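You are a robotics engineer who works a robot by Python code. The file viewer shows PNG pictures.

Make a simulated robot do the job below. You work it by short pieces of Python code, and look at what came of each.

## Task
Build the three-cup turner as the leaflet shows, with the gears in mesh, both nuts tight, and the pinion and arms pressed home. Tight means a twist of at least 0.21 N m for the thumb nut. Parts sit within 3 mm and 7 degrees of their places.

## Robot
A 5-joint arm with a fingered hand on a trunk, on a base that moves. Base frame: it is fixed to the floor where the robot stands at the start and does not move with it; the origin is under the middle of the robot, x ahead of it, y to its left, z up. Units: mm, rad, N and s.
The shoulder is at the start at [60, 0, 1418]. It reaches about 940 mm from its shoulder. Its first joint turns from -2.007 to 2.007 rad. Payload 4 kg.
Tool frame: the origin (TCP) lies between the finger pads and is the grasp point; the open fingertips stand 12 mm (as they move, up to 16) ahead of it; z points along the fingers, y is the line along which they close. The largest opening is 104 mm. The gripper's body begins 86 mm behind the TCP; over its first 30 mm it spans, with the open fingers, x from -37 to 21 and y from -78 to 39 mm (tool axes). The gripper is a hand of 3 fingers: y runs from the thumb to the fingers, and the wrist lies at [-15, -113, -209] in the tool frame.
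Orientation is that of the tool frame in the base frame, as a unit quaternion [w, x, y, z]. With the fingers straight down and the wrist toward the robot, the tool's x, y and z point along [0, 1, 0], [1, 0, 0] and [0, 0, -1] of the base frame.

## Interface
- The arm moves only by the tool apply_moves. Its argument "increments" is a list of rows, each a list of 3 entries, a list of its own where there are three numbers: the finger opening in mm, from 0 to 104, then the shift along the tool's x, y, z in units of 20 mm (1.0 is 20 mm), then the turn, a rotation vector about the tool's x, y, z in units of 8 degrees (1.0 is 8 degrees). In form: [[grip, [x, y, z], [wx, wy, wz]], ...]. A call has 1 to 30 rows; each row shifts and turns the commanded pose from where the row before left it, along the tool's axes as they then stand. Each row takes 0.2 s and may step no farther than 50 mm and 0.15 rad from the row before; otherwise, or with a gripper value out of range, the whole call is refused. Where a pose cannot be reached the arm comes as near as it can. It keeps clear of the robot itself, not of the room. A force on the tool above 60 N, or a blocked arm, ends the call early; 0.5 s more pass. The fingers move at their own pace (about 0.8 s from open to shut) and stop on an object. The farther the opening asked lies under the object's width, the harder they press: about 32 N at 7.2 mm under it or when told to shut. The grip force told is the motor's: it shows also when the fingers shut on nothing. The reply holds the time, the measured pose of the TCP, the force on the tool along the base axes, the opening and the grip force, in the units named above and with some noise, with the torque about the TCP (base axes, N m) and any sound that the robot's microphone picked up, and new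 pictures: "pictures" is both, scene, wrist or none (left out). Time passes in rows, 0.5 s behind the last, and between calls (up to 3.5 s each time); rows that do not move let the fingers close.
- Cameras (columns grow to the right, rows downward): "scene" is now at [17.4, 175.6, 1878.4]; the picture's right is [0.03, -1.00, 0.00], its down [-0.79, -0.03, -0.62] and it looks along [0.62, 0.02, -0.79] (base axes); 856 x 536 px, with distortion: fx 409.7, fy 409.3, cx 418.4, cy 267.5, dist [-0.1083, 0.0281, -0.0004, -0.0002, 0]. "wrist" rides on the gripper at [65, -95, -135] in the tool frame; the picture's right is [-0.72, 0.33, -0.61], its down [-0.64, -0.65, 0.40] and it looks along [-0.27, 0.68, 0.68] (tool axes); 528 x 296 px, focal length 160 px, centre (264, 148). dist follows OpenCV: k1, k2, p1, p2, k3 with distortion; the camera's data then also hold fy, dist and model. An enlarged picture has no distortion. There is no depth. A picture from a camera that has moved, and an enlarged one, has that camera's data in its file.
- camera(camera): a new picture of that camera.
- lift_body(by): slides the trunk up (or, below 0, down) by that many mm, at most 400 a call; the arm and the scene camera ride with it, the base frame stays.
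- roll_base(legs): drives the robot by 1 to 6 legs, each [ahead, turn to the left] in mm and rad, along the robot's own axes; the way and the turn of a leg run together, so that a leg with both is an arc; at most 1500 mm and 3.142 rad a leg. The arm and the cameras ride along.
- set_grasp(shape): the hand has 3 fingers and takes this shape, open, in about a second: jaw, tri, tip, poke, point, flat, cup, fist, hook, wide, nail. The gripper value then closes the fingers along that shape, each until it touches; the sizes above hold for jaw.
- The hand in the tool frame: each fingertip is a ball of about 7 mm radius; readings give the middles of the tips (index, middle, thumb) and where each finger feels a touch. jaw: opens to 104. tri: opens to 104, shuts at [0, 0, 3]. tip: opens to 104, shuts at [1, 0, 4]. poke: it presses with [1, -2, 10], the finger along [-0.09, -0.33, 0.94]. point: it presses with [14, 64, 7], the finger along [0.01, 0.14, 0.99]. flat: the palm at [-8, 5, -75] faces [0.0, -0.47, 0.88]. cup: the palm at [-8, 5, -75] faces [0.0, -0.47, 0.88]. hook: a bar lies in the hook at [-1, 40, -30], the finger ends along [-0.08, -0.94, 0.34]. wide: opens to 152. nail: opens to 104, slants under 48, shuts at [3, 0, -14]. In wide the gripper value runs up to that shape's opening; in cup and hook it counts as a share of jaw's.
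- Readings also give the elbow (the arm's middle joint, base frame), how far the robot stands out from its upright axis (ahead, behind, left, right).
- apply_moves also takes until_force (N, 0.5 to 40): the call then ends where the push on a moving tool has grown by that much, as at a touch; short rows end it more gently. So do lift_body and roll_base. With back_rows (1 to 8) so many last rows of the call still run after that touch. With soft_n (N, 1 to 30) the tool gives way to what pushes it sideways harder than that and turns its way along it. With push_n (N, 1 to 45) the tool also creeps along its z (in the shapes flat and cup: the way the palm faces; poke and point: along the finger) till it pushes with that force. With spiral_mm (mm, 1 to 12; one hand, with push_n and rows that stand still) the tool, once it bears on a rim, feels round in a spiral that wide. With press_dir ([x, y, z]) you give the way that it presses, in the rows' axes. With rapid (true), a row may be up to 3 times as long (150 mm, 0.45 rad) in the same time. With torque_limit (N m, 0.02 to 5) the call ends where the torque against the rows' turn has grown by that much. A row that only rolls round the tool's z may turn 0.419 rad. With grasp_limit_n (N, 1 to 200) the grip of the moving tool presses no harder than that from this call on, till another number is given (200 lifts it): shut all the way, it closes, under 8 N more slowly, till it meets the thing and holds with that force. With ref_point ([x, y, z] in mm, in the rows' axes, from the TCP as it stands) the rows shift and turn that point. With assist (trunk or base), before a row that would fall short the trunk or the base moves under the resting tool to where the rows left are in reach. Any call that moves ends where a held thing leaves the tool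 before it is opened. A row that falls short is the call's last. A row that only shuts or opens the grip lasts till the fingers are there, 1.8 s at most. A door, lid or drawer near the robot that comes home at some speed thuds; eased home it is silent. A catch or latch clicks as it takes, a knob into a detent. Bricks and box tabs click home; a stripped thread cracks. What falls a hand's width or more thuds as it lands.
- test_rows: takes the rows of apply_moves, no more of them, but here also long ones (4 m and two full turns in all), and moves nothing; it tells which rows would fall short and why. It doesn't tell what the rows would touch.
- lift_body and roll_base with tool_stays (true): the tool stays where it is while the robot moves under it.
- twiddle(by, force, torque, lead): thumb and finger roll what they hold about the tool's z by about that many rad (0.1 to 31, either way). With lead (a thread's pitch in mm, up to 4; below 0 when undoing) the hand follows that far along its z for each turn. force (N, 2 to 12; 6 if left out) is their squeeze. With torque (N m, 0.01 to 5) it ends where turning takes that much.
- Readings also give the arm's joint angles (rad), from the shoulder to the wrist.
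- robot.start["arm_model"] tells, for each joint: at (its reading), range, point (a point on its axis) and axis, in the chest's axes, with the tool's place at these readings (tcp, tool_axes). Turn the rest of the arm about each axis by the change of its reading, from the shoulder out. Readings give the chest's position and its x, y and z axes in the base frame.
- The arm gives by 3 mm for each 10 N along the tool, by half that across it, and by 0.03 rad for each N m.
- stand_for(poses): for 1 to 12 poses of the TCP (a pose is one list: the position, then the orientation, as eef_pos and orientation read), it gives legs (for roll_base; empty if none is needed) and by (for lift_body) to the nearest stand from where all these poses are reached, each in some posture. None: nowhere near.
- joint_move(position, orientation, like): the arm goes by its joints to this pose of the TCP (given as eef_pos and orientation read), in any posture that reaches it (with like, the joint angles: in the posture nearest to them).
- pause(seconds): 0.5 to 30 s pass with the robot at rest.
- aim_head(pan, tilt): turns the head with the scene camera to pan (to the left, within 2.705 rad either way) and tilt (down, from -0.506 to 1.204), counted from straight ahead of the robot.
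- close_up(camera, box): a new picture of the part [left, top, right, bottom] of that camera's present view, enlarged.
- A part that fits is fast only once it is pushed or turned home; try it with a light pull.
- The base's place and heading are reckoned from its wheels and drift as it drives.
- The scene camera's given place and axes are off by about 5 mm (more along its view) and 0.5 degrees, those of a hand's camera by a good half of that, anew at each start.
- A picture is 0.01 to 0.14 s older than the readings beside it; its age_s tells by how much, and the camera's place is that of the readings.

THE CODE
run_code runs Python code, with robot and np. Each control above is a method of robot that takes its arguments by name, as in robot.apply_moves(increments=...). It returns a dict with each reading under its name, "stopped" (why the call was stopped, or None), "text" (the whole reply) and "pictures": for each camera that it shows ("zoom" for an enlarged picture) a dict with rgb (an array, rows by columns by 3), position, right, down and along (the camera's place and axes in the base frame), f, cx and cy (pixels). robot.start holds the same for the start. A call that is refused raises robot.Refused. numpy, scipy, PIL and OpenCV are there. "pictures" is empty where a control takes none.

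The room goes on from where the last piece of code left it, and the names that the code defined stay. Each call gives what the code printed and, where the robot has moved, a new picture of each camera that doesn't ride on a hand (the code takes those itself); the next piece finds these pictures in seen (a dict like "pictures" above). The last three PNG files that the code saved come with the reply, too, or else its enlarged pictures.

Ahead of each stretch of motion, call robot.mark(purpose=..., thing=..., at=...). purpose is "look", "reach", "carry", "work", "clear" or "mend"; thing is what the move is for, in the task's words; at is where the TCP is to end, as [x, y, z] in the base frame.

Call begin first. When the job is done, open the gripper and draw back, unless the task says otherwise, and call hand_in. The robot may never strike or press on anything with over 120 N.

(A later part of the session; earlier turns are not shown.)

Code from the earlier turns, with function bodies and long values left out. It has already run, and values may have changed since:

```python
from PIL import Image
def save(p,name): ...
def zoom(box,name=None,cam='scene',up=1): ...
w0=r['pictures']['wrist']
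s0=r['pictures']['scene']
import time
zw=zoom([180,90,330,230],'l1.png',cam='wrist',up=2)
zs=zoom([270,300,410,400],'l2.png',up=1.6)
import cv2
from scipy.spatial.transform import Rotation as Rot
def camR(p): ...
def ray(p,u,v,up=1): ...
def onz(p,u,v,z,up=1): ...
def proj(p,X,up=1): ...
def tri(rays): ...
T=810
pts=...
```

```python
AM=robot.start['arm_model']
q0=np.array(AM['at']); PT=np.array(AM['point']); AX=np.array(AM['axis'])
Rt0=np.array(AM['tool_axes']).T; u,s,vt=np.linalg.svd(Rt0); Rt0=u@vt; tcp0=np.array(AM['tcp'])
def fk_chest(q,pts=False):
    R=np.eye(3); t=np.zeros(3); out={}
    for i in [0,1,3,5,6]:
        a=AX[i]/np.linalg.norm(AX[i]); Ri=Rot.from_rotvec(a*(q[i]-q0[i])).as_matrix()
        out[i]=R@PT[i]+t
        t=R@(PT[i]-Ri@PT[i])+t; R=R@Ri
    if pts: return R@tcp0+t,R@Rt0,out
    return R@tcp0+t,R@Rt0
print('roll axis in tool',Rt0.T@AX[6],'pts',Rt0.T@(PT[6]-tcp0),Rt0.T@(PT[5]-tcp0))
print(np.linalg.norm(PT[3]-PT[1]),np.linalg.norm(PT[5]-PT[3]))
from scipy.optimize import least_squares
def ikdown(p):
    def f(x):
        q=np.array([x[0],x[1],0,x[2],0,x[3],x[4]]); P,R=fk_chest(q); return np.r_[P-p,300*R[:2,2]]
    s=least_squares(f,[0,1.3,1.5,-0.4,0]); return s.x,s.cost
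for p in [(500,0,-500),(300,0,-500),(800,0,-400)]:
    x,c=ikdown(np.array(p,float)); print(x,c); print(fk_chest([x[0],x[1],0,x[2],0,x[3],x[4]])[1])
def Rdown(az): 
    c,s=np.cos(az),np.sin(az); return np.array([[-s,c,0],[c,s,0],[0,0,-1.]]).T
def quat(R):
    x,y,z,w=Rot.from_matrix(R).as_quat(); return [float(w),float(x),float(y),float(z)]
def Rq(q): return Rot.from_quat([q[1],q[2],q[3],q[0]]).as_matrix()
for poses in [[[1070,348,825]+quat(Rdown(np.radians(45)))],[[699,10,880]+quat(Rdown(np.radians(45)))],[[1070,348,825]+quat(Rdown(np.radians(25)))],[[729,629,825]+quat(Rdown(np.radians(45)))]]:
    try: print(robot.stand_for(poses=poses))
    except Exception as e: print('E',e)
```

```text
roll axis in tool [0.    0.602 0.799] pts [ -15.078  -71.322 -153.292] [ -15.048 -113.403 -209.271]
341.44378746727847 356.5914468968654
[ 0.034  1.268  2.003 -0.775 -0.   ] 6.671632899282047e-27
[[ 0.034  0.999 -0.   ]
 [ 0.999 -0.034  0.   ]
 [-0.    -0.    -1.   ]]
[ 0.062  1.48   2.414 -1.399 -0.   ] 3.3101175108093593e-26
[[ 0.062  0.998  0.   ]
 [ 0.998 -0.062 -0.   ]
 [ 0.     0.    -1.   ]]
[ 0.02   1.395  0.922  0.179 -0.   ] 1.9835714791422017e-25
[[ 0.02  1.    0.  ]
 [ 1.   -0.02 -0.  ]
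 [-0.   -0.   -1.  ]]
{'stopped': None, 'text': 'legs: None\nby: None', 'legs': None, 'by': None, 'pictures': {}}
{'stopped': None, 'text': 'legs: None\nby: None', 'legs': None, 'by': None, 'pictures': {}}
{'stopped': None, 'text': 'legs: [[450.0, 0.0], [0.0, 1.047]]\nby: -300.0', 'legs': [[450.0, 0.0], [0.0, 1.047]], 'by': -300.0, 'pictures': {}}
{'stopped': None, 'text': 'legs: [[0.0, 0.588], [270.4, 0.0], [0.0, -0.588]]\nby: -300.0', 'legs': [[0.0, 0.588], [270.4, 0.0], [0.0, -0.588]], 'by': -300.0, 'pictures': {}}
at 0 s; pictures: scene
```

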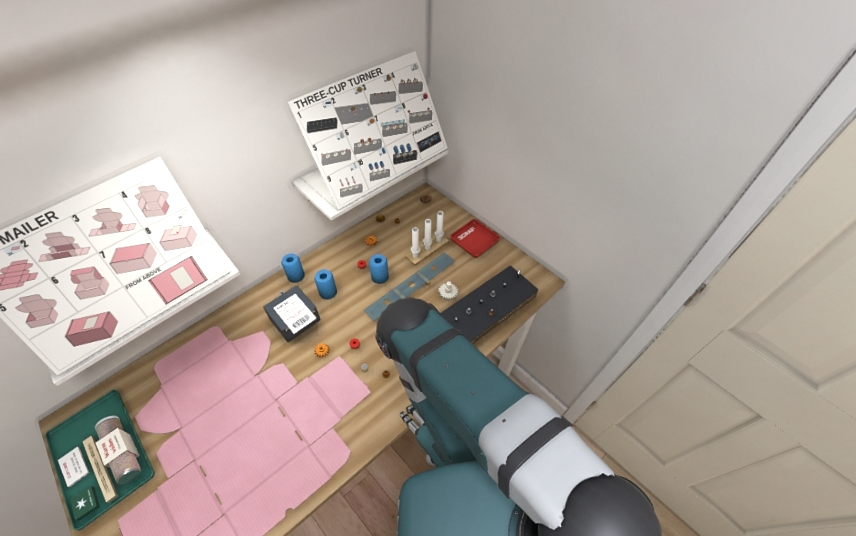

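```python
TH=np.radians(45.2); EA=np.array([np.cos(TH),np.sin(TH)]); EB=np.array([-np.sin(TH),np.cos(TH)])
def ab(p): return np.array([np.dot(p[:2],EA),np.dot(p[:2],EB)])
def xy(a,b): return a*EA+b*EB
def runlegs(legs,x=3.3,y=3.6,h=0):
    for d,t in legs:
        if abs(t)<1e-6: x+=d*np.cos(h); y+=d*np.sin(h)
        else: x+=d/t*(np.sin(h+t)-np.sin(h)); y-=d/t*(np.cos(h+t)-np.cos(h)); h+=t
    return x,y,h
for P in [(1070,348,825),(699,10,880)]:
  for az in [-10,0,10,15,20,25,30,35,40,45,50,55]:
    r=robot.stand_for(poses=[list(P)+quat(Rdown(np.radians(az)))])
    if r['legs'] is None: print(P,az,None)
    else:
        x,y,h=runlegs(r['legs']); print(P,az,r['legs'],r['by'],'ab',ab([x,y]),'head',np.degrees(h))
```

```text
(1070, 348, 825) -10 None
(1070, 348, 825) 0 None
(1070, 348, 825) 10 [[0.0, 0.38], [403.9, 0.0], [0.0, 0.667]] -300.0 ab [ 375.484 -160.392] head 59.9886811501972
(1070, 348, 825) 15 None
(1070, 348, 825) 20 [[0.0, 0.197], [382.4, 0.0], [0.0, 0.065]] -300.0 ab [ 322.229 -213.157] head 15.01149423242757
(1070, 348, 825) 25 [[450.0, 0.0], [0.0, 1.047]] -300.0 ab [ 321.965 -319.112] head 59.98868115019719
(1070, 348, 825) 30 [[450.0, 0.0], [0.0, 0.262]] -300.0 ab [ 321.965 -319.112] head 15.01149423242757
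(1070, 348, 825) 35 [[0.0, -0.166], [456.2, 0.0], [0.0, 0.166]] -300.0 ab [ 268.426 -372.178] head 0.0
(1070, 348, 825) 40 [[0.0, -0.321], [474.3, 0.0], [0.0, 0.321]] -300.0 ab [ 215.83  -424.611] head 0.0
(1070, 348, 825) 45 None
(1070, 348, 825) 50 None
(1070, 348, 825) 55 None
(699, 10, 880) -10 [[0.0, 0.464], [167.7, 0.0], [0.0, -0.464]] 0.0 ab [163.807 -53.335] head 0.0
(699, 10, 880) 0 [[75.0, 0.0]] 0.0 ab [ 57.727 -53.023] head 0.0
(699, 10, 880) 10 [[0.0, -0.321], [237.2, 0.0], [0.0, 0.321]] 0.0 ab [ 110.377 -212.253] head 0.0
(699, 10, 880) 15 [[0.0, -1.107], [167.7, 0.0], [0.0, 1.107]] -100.0 ab [ -48.683 -158.721] head 0.0
(699, 10, 880) 20 [[0.0, -0.588], [270.4, 0.0], [0.0, 0.588]] 0.0 ab [  56.984 -265.137] head 0.0
(699, 10, 880) 25 [[0.0, -0.983], [270.4, 0.0], [0.0, 0.983]] 0.0 ab [ -49.13  -264.756] head 0.0
(699, 10, 880) 30 [[0.0, -1.107], [335.4, 0.0], [0.0, 1.107]] -100.0 ab [-102.246 -317.637] head 0.0
(699, 10, 880) 35 [[0.0, -0.927], [375.0, 0.0], [0.0, 0.927]] 0.0 ab [ -49.339 -370.865] head 0.0
(699, 10, 880) 40 [[0.0, -0.785], [424.3, 0.0], [0.0, 0.785]] 0.0 ab [   3.568 -424.103] head 0.0
(699, 10, 880) 45 None
(699, 10, 880) 50 None
(699, 10, 880) 55 None
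at 0 s; pictures: scene
```

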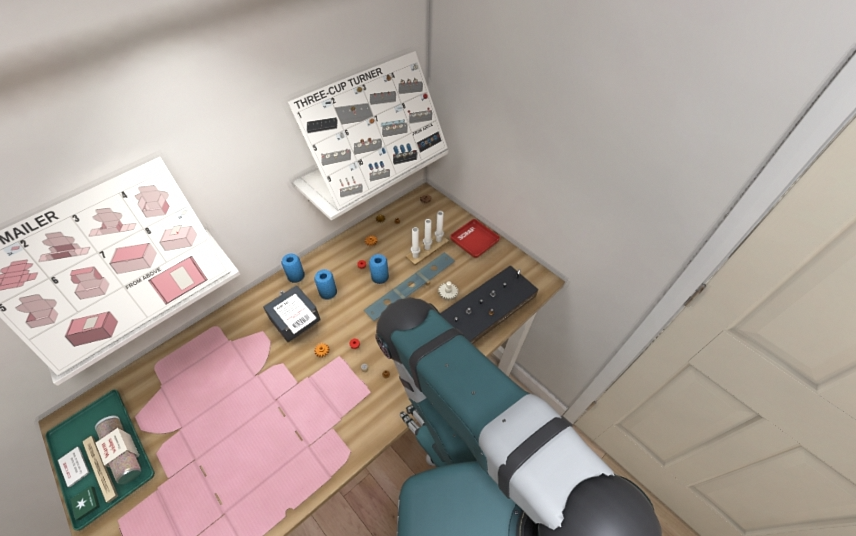

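```python
zs2=zoom([280,160,380,225],'l1.png',up=1.6)
zw2=zoom([270,70,340,125],'l2.png',cam='wrist',up=2.5)
zs3=zoom([385,405,470,470],'l3.png',up=1.2)
```

```text
at 0 s; pictures: l1.png, l2.png, l3.png
```

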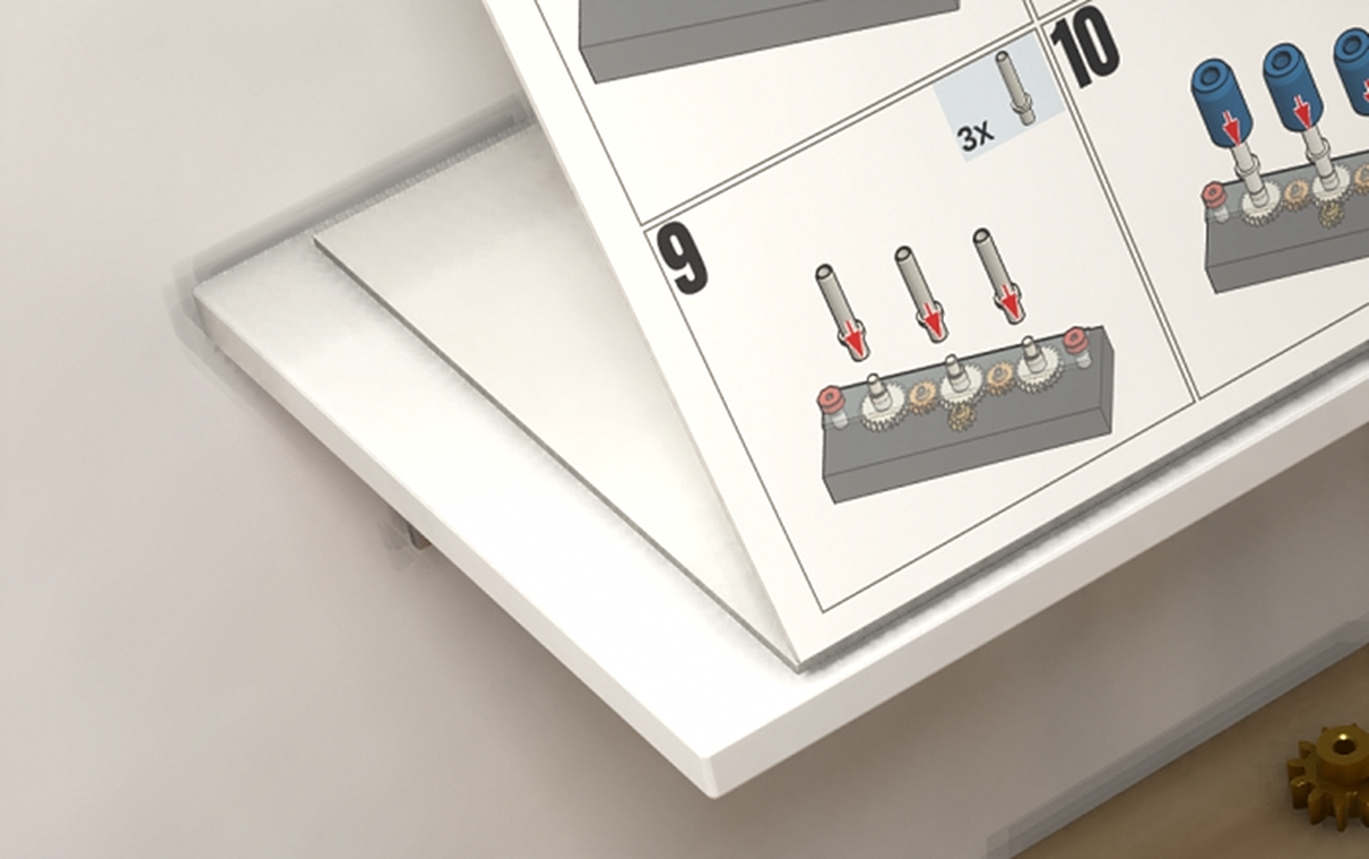

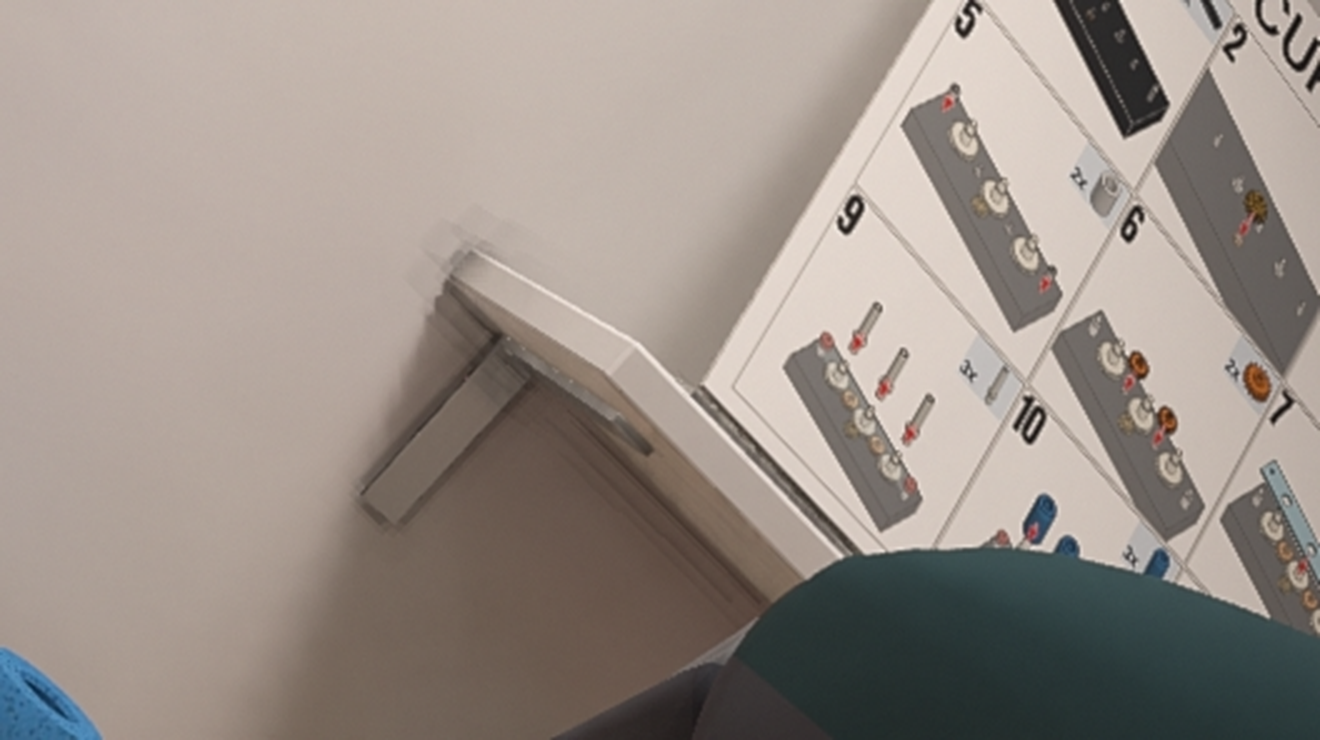

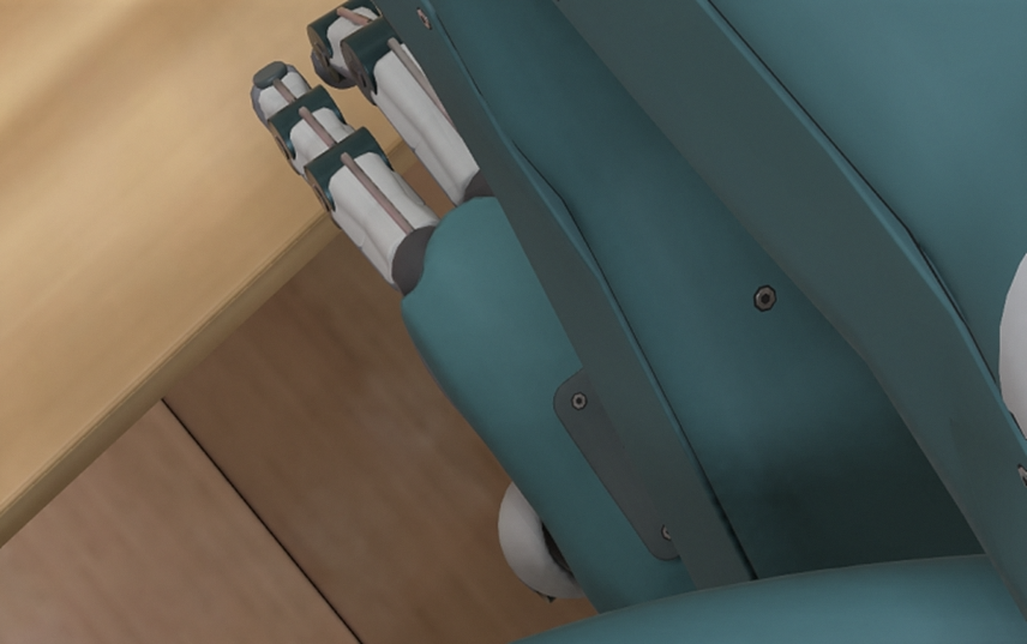

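```python
for n,a,b in [('front top',(706,757),(638,342)),('front bot',(714,798),(610,376)),('rear top',(196,289),(470,251)),('leaf corner',(803,662),(700,385))]:
    X,e=tri([ray(zs2,*a,1.6),ray(zw2,*b,2.5)]); print(n,X,ab(X),e)
print(ab(onz(s0,896,300,1101,2)))
for n,uv in [('front top right',(897,299))]: print(onz(s0,*uv,1101,2))
```

```text
front top [ 792.616  429.68  1102.071] [ 863.393 -259.65 ] [6.49, 6.49]
front bot [ 793.567  429.808 1089.26 ] [ 864.154 -260.234] [7.02, 7.02]
rear top [ 938.477  569.221 1101.401] [1065.186 -264.824] [7.18, 7.18]
leaf corner [ 815.888  412.783 1106.992] [ 867.801 -288.069] [5.87, 5.87]
[ 860.003 -698.773]
[1104.527  116.234 1101.   ]
at 0 s; pictures: none, as the robot has not moved
```

```python
ST={'r':robot.start}; LOG=[]
UROLL=np.array([0,0.6018,0.7987]); UROLL/=np.linalg.norm(UROLL); WRI=np.array([-15.05,-113.4,-209.27])
def upd(r):
    if 'eef_pos' in r: ST['r']=r; LOG.append({k:v for k,v in r.items() if k not in('pictures','text','arm_model')})
    return r
def pose(): r=ST['r']; return np.array(r['eef_pos'],float),Rq(r['orientation'])
def shoulder():
    r=ST['r']; A=np.array(r['chest axes']); return np.array(r['chest position'])+A.T@np.array([60.,0,0])
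def Rz(t): return Rot.from_rotvec([0,0,t]).as_matrix()
def Rfor(p,al=0.,ps=0.,sh=None):
    # al: pitch (tool z swings away from the robot), ps: roll about the last joint
    sh=shoulder() if sh is None else sh
    R0=Rot.from_rotvec([0,-al,0]).as_matrix()@Rdown(0)@Rot.from_rotvec(UROLL*ps).as_matrix()
    w=R0@WRI; d=np.array(p[:2])-sh[:2]; r=np.hypot(*d)
    return Rz(np.arctan2(d[1],d[0])+np.arcsin(w[1]/r))@R0
def alps(p,R):
    s=least_squares(lambda x:Rot.from_matrix(Rfor(p,*x).T@R).as_rotvec(),[0,0]); return s.x,s.fun
def rows_from(P,Rs,G,p0,R0):
    rows=[];p=p0;R=R0
    for pk,Rk,g in zip(P,Rs,G):
        rows.append([float(g),[float(x) for x in R.T@(pk-p)/20],[float(x) for x in Rot.from_matrix(R.T@Rk).as_rotvec()/np.radians(8)]]); p=pk;R=Rk
    return rows
from scipy.ndimage import gaussian_filter1d
def plan(wps,p0,R0,g0,v=200.,acc=350.,blend=20.,w=0.6):
    # wps: list of (x,y,z,al,ps,grip); smooth path sampled each 0.2 s
    x0,_=alps(p0,R0)
    W=np.array([list(p0)+list(x0)+[g0]]+[list(k) for k in wps],float)
    seg=[]
    for a,b in zip(W[:-1],W[1:]):
        L=np.linalg.norm(b[:3]-a[:3]); n=max(2,int(max(L,abs(b[3]-a[3])*300,abs(b[4]-a[4])*300)/0.5))
        seg.append(a+(b-a)*np.linspace(0,1,n,endpoint=False)[:,None])
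    D=np.vstack(seg+[W[-1:]])
    if blend>0 and len(W)>2:
        k=min(len(D)-1,int(blend*2*4)); E=np.vstack([2*D[0]-D[k:0:-1],D,2*D[-1]-D[-2:-k-2:-1]])
        D=gaussian_filter1d(E,blend*2/2,axis=0,mode='nearest')[k:k+len(D)]; D[0]=W[0]; D[-1]=W[-1]
    ds=np.linalg.norm(np.diff(D[:,:3],axis=0),axis=1); sh=shoulder()
    az=np.unwrap(np.arctan2(D[:,1]-sh[1],D[:,0]-sh[0])); dr=np.sqrt(np.diff(az)**2+np.diff(D[:,3])**2)+abs(np.diff(D[:,4]))
    de=np.maximum(np.maximum(ds,dr*v/w),1e-6); s=np.r_[0,np.cumsum(de)]; L=s[-1]
    vv=min(v,np.sqrt(L*acc)); Tt=L/vv+vv/acc; n=max(1,int(np.ceil(Tt/0.2))); t=np.linspace(0,Tt,n+1)[1:]; ta=vv/acc
    sk=np.where(t<ta,0.5*acc*t*t,np.where(t>Tt-ta,L-0.5*acc*(Tt-t)**2,0.5*acc*ta*ta+vv*(t-ta)))
    return np.array([np.interp(sk,s,D[:,i]) for i in range(6)]).T
def brief(r):
    keys=['clock','eef_pos','contact_force','ft_torque','opening','gripper_force','fingertips','joint angles','chest position','stopped']
    print({k:r.get(k) for k in keys})
    known=('clock','eef_pos','orientation','contact_force','ft_torque','opening','gripper_force','shape','fingertips','joint angles','elbow','trunk travel','robot x','stands out','chest','head pan')
    for l in r['text'].split('\n'):
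        if not l.startswith(known): print('  >',l)
p,R=pose(); print(alps(p,R))
az=np.radians(38); tgt=shoulder()+np.array([330*np.cos(az),330*np.sin(az),0]); tgt[2]=1060
Q=plan([list(tgt)+[0,0,50]],p,R,104); print(Q)
rows=rows_from(Q[:,:3],[Rfor(k[:3],k[3],k[4]) for k in Q],Q[:,5],p,R)
print(robot.test_rows(increments=rows)['text'])
```

```text
(array([0.494, 0.053]), array([ 0.   ,  0.003, -0.002]))
[[ 280.637  183.578  958.463    0.478    0.051  102.219]
 [ 284.649  185.614  968.854    0.429    0.046   96.875]
 [ 291.337  189.007  986.174    0.348    0.037   87.968]
 [ 299.567  193.182 1007.487    0.247    0.026   77.007]
 [ 307.798  197.357 1028.804    0.147    0.016   66.044]
 [ 314.49   200.752 1046.134    0.065    0.007   57.131]
 [ 318.505  202.789 1056.533    0.016    0.002   51.783]
 [ 319.844  203.468 1060.       0.       0.      50.   ]]
would fall short: row 4, 5, 6, 7, 8 (row 4: the arm would meet the robot's body; short by 4.0 mm and 0.017 rad; the last pose is in reach with the trunk moved by 50.0 mm; with assist the robot looks for a place from which the rows are in reach)
fingertips at the last pose, as now bent (base frame): [[363.0, 242.0, 1058.0], [374.0, 229.0, 1057.0], [271.0, 170.0, 1059.0]]
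at 0 s; pictures: scene
```

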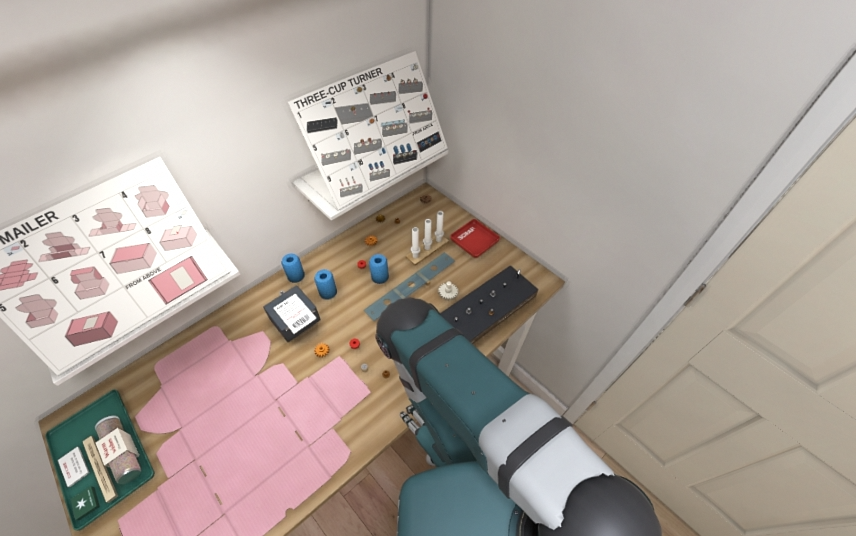

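```python
def testpose(pt,al=0,ps=0,via=None):
    p,R=pose(); P=(via or [])+[np.array(pt,float)]
    rows=rows_from(P,[Rfor(k,al,ps) for k in P],[50]*len(P),p,R)
    return robot.test_rows(increments=rows)['text'].split('\n')[0]
def pol(az,r,z):
    sh=shoulder(); return np.array([sh[0]+r*np.cos(np.radians(az)),sh[1]+r*np.sin(np.radians(az)),z])
t0=time.time()
for az,r,z in [(38,330,900),(38,330,1000),(38,400,1060),(0,330,1060),(0,250,900),(76,190,830),(76,280,830)]:
    print(az,r,z,testpose(pol(az,r,z)))
print(time.time()-t0)
```

```text
38 330 900 every row is in reach
38 330 1000 every row is in reach
38 400 1060 every row is in reach
0 330 1060 would fall short: row 1 (row 1: the arm can't take that pose from this posture; short by 220.0 mm and 0.75 rad; the last pose is in reach with the trunk moved by 50.0 mm; with assist the robot looks for a place from which the rows are in reach)
0 250 900 would fall short: row 1 (row 1: the arm can't take that pose from this posture; short by 100.0 mm and 0.419 rad; another posture of the arm reaches the last pose; with assist the robot looks for a place from which the rows are in reach)
76 190 830 would fall short: row 1 (row 1: joint 4 at its end (1 is at the shoulder); short by 189.0 mm and 0.733 rad; another posture of the arm reaches the last pose; with assist the robot looks for a place from which the rows are in reach)
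76 280 830 would fall short: row 1 (row 1: the arm can't take that pose from this posture; short by 135.0 mm and 0.506 rad; another posture of the arm reaches the last pose; with assist the robot looks for a place from which the rows are in reach)
1.4211585521697998
at 0 s; pictures: scene
```

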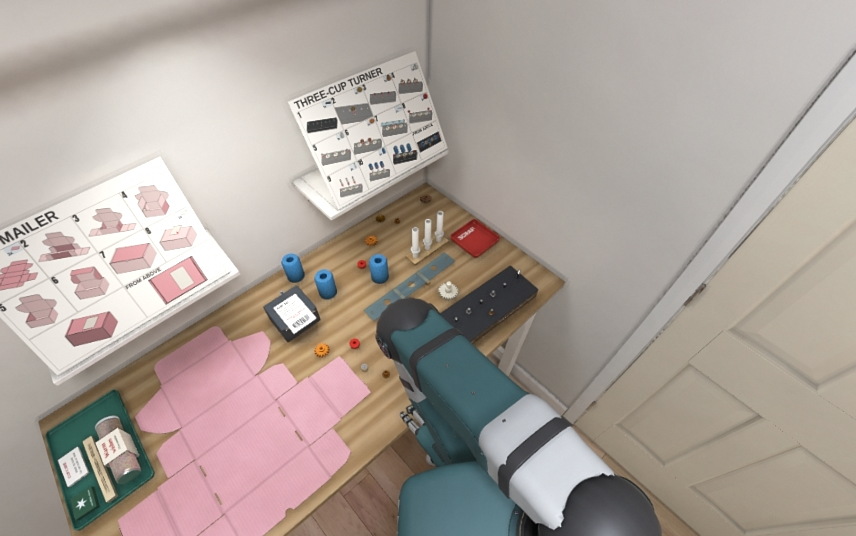

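```python
import re
def testarc(az,r,z,n=30):
    p,R=pose(); sh=shoulder(); x0,_=alps(p,R)
    a0=np.degrees(np.arctan2(p[1]-sh[1],p[0]-sh[0]))
    W=[(a0,np.hypot(*(p-sh)[:2]),p[2],x0[0],x0[1]),(a0,420,900,0,0),(az,420,900,0,0),(az,r,z,0,0)]
    K=[]
    for (a,b),m in zip(zip(W[:-1],W[1:]),[3,12,15]):
        for t in np.linspace(0,1,m+1)[1:]: K.append(np.array(a)*(1-t)+np.array(b)*t)
    P=[pol(*k[:3]) for k in K]
    rows=rows_from(P,[Rfor(pp,k[3],k[4]) for pp,k in zip(P,K)],[50]*len(P),p,R)
    t=robot.test_rows(increments=rows)['text'].split('\n')[0]
    if t.startswith('every'): return None,t
    m=re.search(r'\(row (\d+): ([^;]*);',t); i=int(m.group(1))-1
    return K[i][:3].round(),m.group(2)
for az in [-30,0,30,60,80]:
    for z in [830,900,1000,1100,1200]:
        print(az,z,testarc(az,140,z) if z<=900 else '', end=' | ') if z<=900 else None
    print()
```

```text
-30 830 (None, 'every row is in reach') | -30 900 (None, 'every row is in reach') | 
0 830 (None, 'every row is in reach') | 0 900 (None, 'every row is in reach') | 
30 830 (None, 'every row is in reach') | 30 900 (None, 'every row is in reach') | 
60 830 (None, 'every row is in reach') | 60 900 (array([ 60., 289., 900.]), "the arm would meet the robot's body") | 
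80 830 (None, 'every row is in reach') | 80 900 (array([ 80., 289., 900.]), "the arm would meet the robot's body") |
at 0 s; pictures: scene
```

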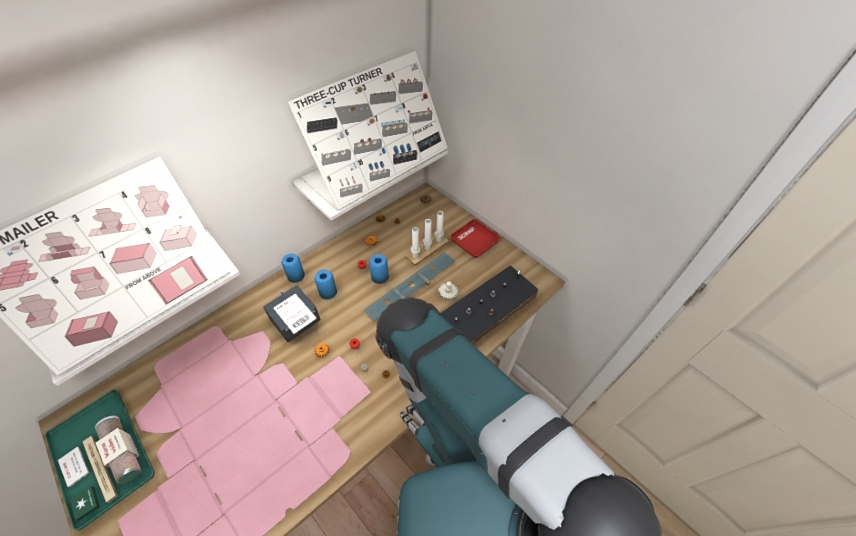

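```python
def testarc2(az,z,r0=520,r1=140):
    p,R=pose(); sh=shoulder(); x0,_=alps(p,R)
    a0=np.degrees(np.arctan2(p[1]-sh[1],p[0]-sh[0]))
    W=[(a0,np.hypot(*(p-sh)[:2]),p[2],x0[0],x0[1]),(a0,r0,930,0,0),(az,r0,z,0,0),(az,r1,z,0,0)]
    K=[]
    for (a,b),m in zip(zip(W[:-1],W[1:]),[2,9,19]):
        for t in np.linspace(0,1,m+1)[1:]: K.append(np.array(a)*(1-t)+np.array(b)*t)
    P=[pol(*k[:3]) for k in K]
    rows=rows_from(P,[Rfor(pp,k[3],k[4]) for pp,k in zip(P,K)],[50]*len(P),p,R)
    t=robot.test_rows(increments=rows)['text'].split('\n')[0]
    if t.startswith('every'): return 'ok'
    m=re.search(r'\(row (\d+): ([^;]*);',t); i=int(m.group(1))-1
    return ('%d'%K[i][1] if i>=11 else 'path%d'%i)+':'+('body' if 'body' in m.group(2) else m.group(2)[:7])
for az in [-30,0,20,35,50,65,80,100]:
    print(az,[(z-1418,testarc2(az,z)) for z in [860,900,950,1000,1050,1100,1200]])
```

```text
-30 [(-558, 'ok'), (-518, 'ok'), (-468, '220:body'), (-418, '280:joint 3'), (-368, '320:joint 3'), (-318, '360:joint 3'), (-218, '379:joint 3')]
0 [(-558, 'ok'), (-518, 'ok'), (-468, '180:joint 3'), (-418, '280:joint 3'), (-368, '320:joint 3'), (-318, '360:joint 3'), (-218, '379:joint 3')]
20 [(-558, 'ok'), (-518, 'ok'), (-468, '180:joint 3'), (-418, '280:joint 3'), (-368, '320:joint 3'), (-318, '340:joint 3'), (-218, '379:joint 3')]
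35 [(-558, 'ok'), (-518, 'ok'), (-468, '220:body'), (-418, '280:joint 3'), (-368, '320:joint 3'), (-318, '340:joint 3'), (-218, '379:joint 3')]
50 [(-558, 'ok'), (-518, 'ok'), (-468, '260:body'), (-418, '300:body'), (-368, '320:joint 3'), (-318, '340:joint 3'), (-218, '379:joint 3')]
65 [(-558, '260:body'), (-518, '320:body'), (-468, '340:body'), (-418, '360:body'), (-368, '379:body'), (-318, '379:body'), (-218, '379:joint 3')]
80 [(-558, '160:body'), (-518, '280:body'), (-468, '320:body'), (-418, '340:body'), (-368, '360:body'), (-318, '360:body'), (-218, '360:joint 3')]
100 [(-558, '240:body'), (-518, '280:body'), (-468, '320:body'), (-418, '340:body'), (-368, '340:body'), (-318, '340:joint 3'), (-218, '360:joint 3')]
at 0 s; pictures: scene
```

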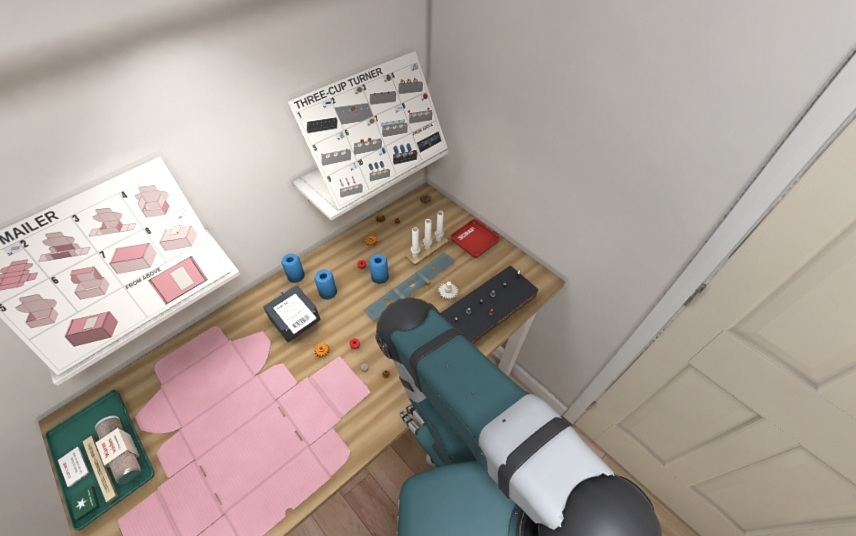

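```python
for az in [55,62,70,78,88]:
    print(az,[(z-1418,testarc2(az,z)) for z in [780,810,835,860,885]])
for P,az in [((1250,300,900),20),((1000,800,900),45),((800,1000,900),60),((1100,700,900),30)]:
    r=robot.stand_for(poses=[list(P)+quat(Rdown(np.radians(az)))])
    if r['legs'] is None: print(P,az,None)
    else:
        x,y,h=runlegs(r['legs']); print(P,az,r['legs'],r['by'],'ab',ab([x,y]),'head',np.degrees(h))
```

```text
55 [(-638, 'ok'), (-608, 'ok'), (-583, 'ok'), (-558, 'ok'), (-533, 'ok')]
62 [(-638, 'ok'), (-608, 'ok'), (-583, 'ok'), (-558, '240:body'), (-533, '280:body')]
70 [(-638, 'ok'), (-608, '140:body'), (-583, '180:body'), (-558, '240:body'), (-533, '300:body')]
78 [(-638, 'ok'), (-608, 'ok'), (-583, 'ok'), (-558, '200:body'), (-533, '260:body')]
88 [(-638, 'ok'), (-608, 'ok'), (-583, 'ok'), (-558, 'ok'), (-533, '240:body')]
(1250, 300, 900) 20 [[525.0, 0.0], [0.0, 0.524]] -300.0 ab [ 374.813 -372.33 ] head 30.02298846485514
(1000, 800, 900) 45 None
(800, 1000, 900) 60 None
(1100, 700, 900) 30 None
at 0 s; pictures: scene
```

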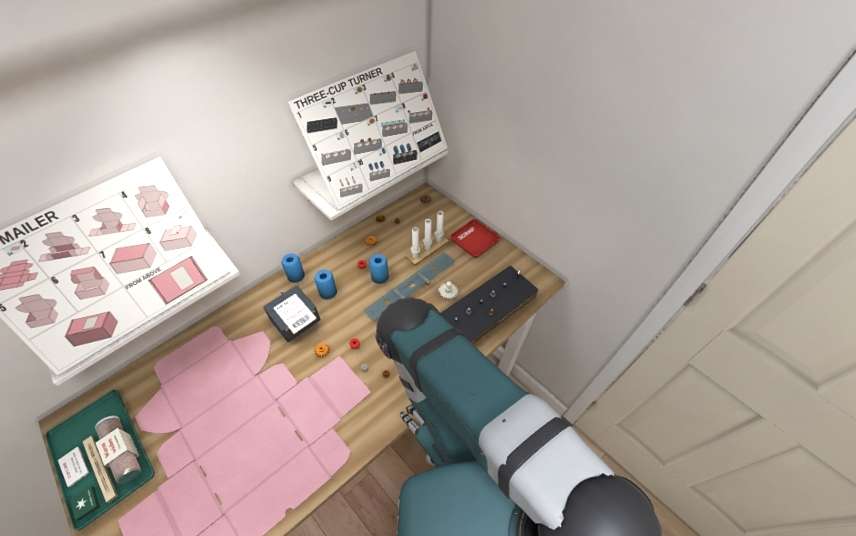

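```python
S0={}
for n,(u,v) in {'pins':(485,300),'stud':(510,280),'big':(448,290),'pinion':(388,222),'arms':(428,235),'nutB':(362,360),'foam':(310,275),'plate':(410,287),'spacerA':(283,292)}.items():
    S0[n]=zoom([u-50,v-31,u+50,v+31])
print({k:(v['f']) for k,v in S0.items()})
def crop(p,c,hw,hh,up,name=None):
    u,v=c; M=np.array([[up,0,-(u-hw)*up],[0,up,-(v-hh)*up]],float)
    im=cv2.warpAffine(np.asarray(p['rgb']),M,(int(2*hw*up),int(2*hh*up)),flags=cv2.INTER_CUBIC)
    if name: Image.fromarray(im).save(name)
    return im
def grid(ims,cols,name):
    h=max(i.shape[0] for i in ims); w=max(i.shape[1] for i in ims); rows=(len(ims)+cols-1)//cols
    G=np.zeros((rows*h,cols*w,3),np.uint8)
    for k,i in enumerate(ims): G[k//cols*h:k//cols*h+i.shape[0],k%cols*w:k%cols*w+i.shape[1]]=i
    Image.fromarray(G).save(name)
def view(p,X,half=30,px=450):
    X=np.array(X,float); c=proj(p,X); d=np.dot(X-p['position'],camR(p)[2]); hw=half*p['f']/d
    return crop(p,c,hw,hw,px/2/hw)
grid([view(S0['pinion'],(1070,348,820)),view(S0['pinion'],(1066,286,816)),view(S0['big'],(765,105,828),45),view(S0['nutB'],(564.5,378,818)),view(S0['nutB'],(491,343,818)),view(S0['nutB'],(475,280,816))],3,'g.png')
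Image.fromarray(S0['spacerA']['rgb']).save('l1.png')
```

```text
{'pins': 3462.2, 'stud': 3437.3, 'big': 3490.8, 'pinion': 3484.4, 'arms': 3490.8, 'nutB': 3426.6, 'foam': 3418.8, 'plate': 3493.9, 'spacerA': 3367.5}
at 0 s; pictures: g.png, l1.png
```

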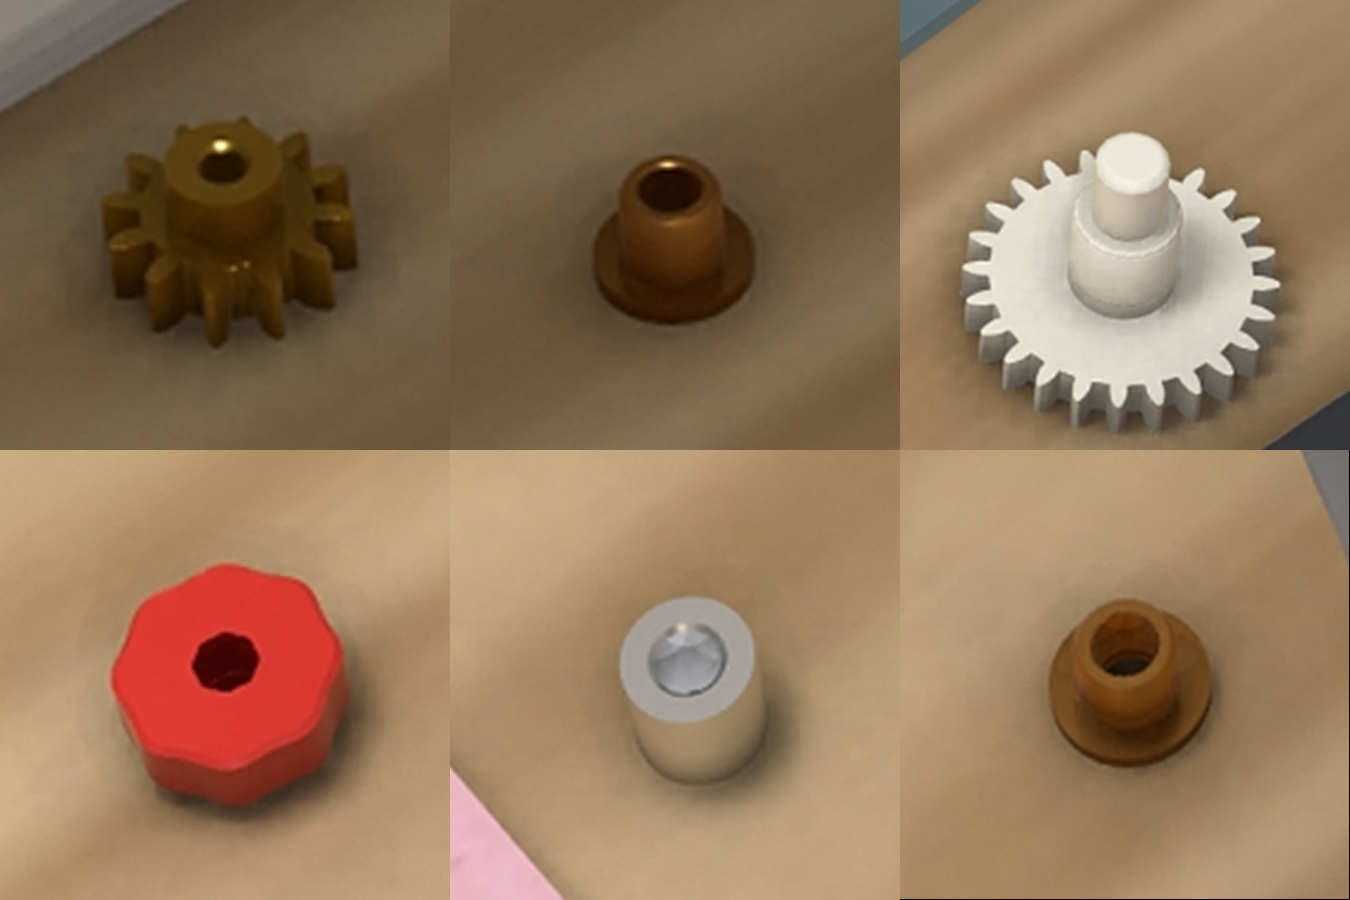

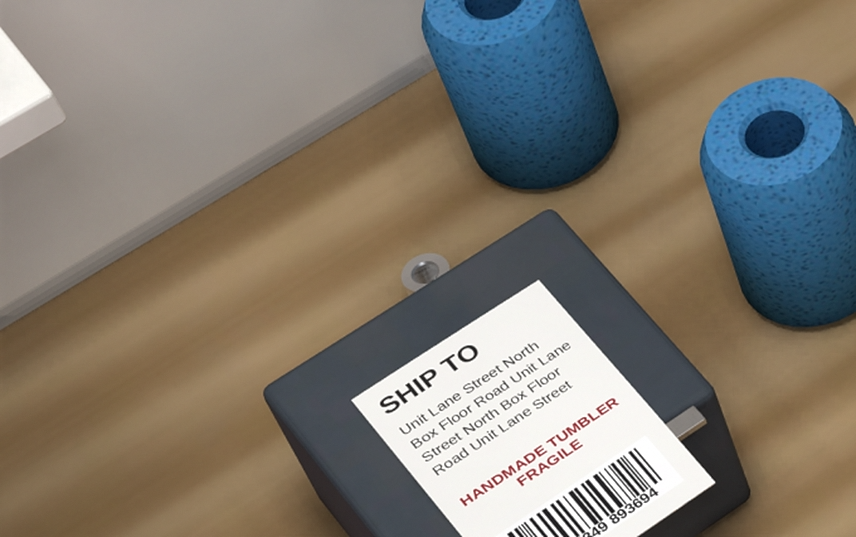

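```python
robot.mark(purpose='reach',thing='pinion',at=[619,183,955])
r=upd(robot.roll_base(legs=[[340,0]])); print(r['text'])
if r['stopped'] is None:
    r=upd(robot.aim_head(pan=0.25,tilt=1.12)); print(r['text'])
    s1=r['pictures']['scene']; Image.fromarray(s1['rgb']).resize((1712,1072),Image.LANCZOS).save('s.png')
    w1=robot.camera(camera='wrist')['pictures']['wrist']; Image.fromarray(w1['rgb']).resize((1584,888),Image.LANCZOS).save('w.png')
```

```text
clock: 2.1
eef_pos: [627.2, 182.4, 955.5]
orientation: [0.09, 0.451, 0.859, 0.228]
contact_force: [0.8, 0.4, 0.5]
ft_torque: [-0.02, -0.01, 0.01]
opening: 103.7
gripper_force: 0.1
shape: jaw
fingertips: [[5.7, 57.7, 2.8], [-10.6, 59.0, 3.9], [0.3, -59.1, 1.6]]
joint angles: [-0.637, 1.684, 0.0, 2.328, 0.0, -2.009, 0.054]
elbow: [673.9, 199.0, 1339.4]
trunk travel left (down, up): [-931.0, 59.0]
robot x, y, heading: [344.3, 3.0, 0.001]
stands out: [414.0, 286.0, 326.0, 326.0]
chest position: [349.9, -0.1, 1418.4]
chest axes: [[1.0, -0.0009, -0.0016], [0.0009, 1.0, -0.0001], [0.0016, 0.0001, 1.0]]
head pan, tilt: [0.031, 0.906]
clock: 3.2
eef_pos: [625.7, 182.7, 955.4]
orientation: [0.091, 0.451, 0.858, 0.228]
contact_force: [0.0, 0.3, -0.4]
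ft_torque: [0.01, 0.02, 0.03]
opening: 103.7
gripper_force: 0.0
shape: jaw
fingertips: [[5.7, 57.7, 2.8], [-10.6, 59.0, 3.9], [0.3, -59.1, 1.6]]
joint angles: [-0.637, 1.684, 0.0, 2.328, 0.0, -2.011, 0.054]
elbow: [679.8, 194.9, 1343.7]
trunk travel left (down, up): [-931.0, 59.0]
robot x, y, heading: [344.3, 3.0, 0.001]
stands out: [412.0, 286.0, 326.0, 326.0]
chest position: [347.7, -1.2, 1418.4]
chest axes: [[1.0, -0.0009, 0.0001], [0.0009, 1.0, -0.0002], [-0.0001, 0.0002, 1.0]]
head pan, tilt: [0.25, 1.119]
at 3 s; pictures: scene, s.png, w.png
```

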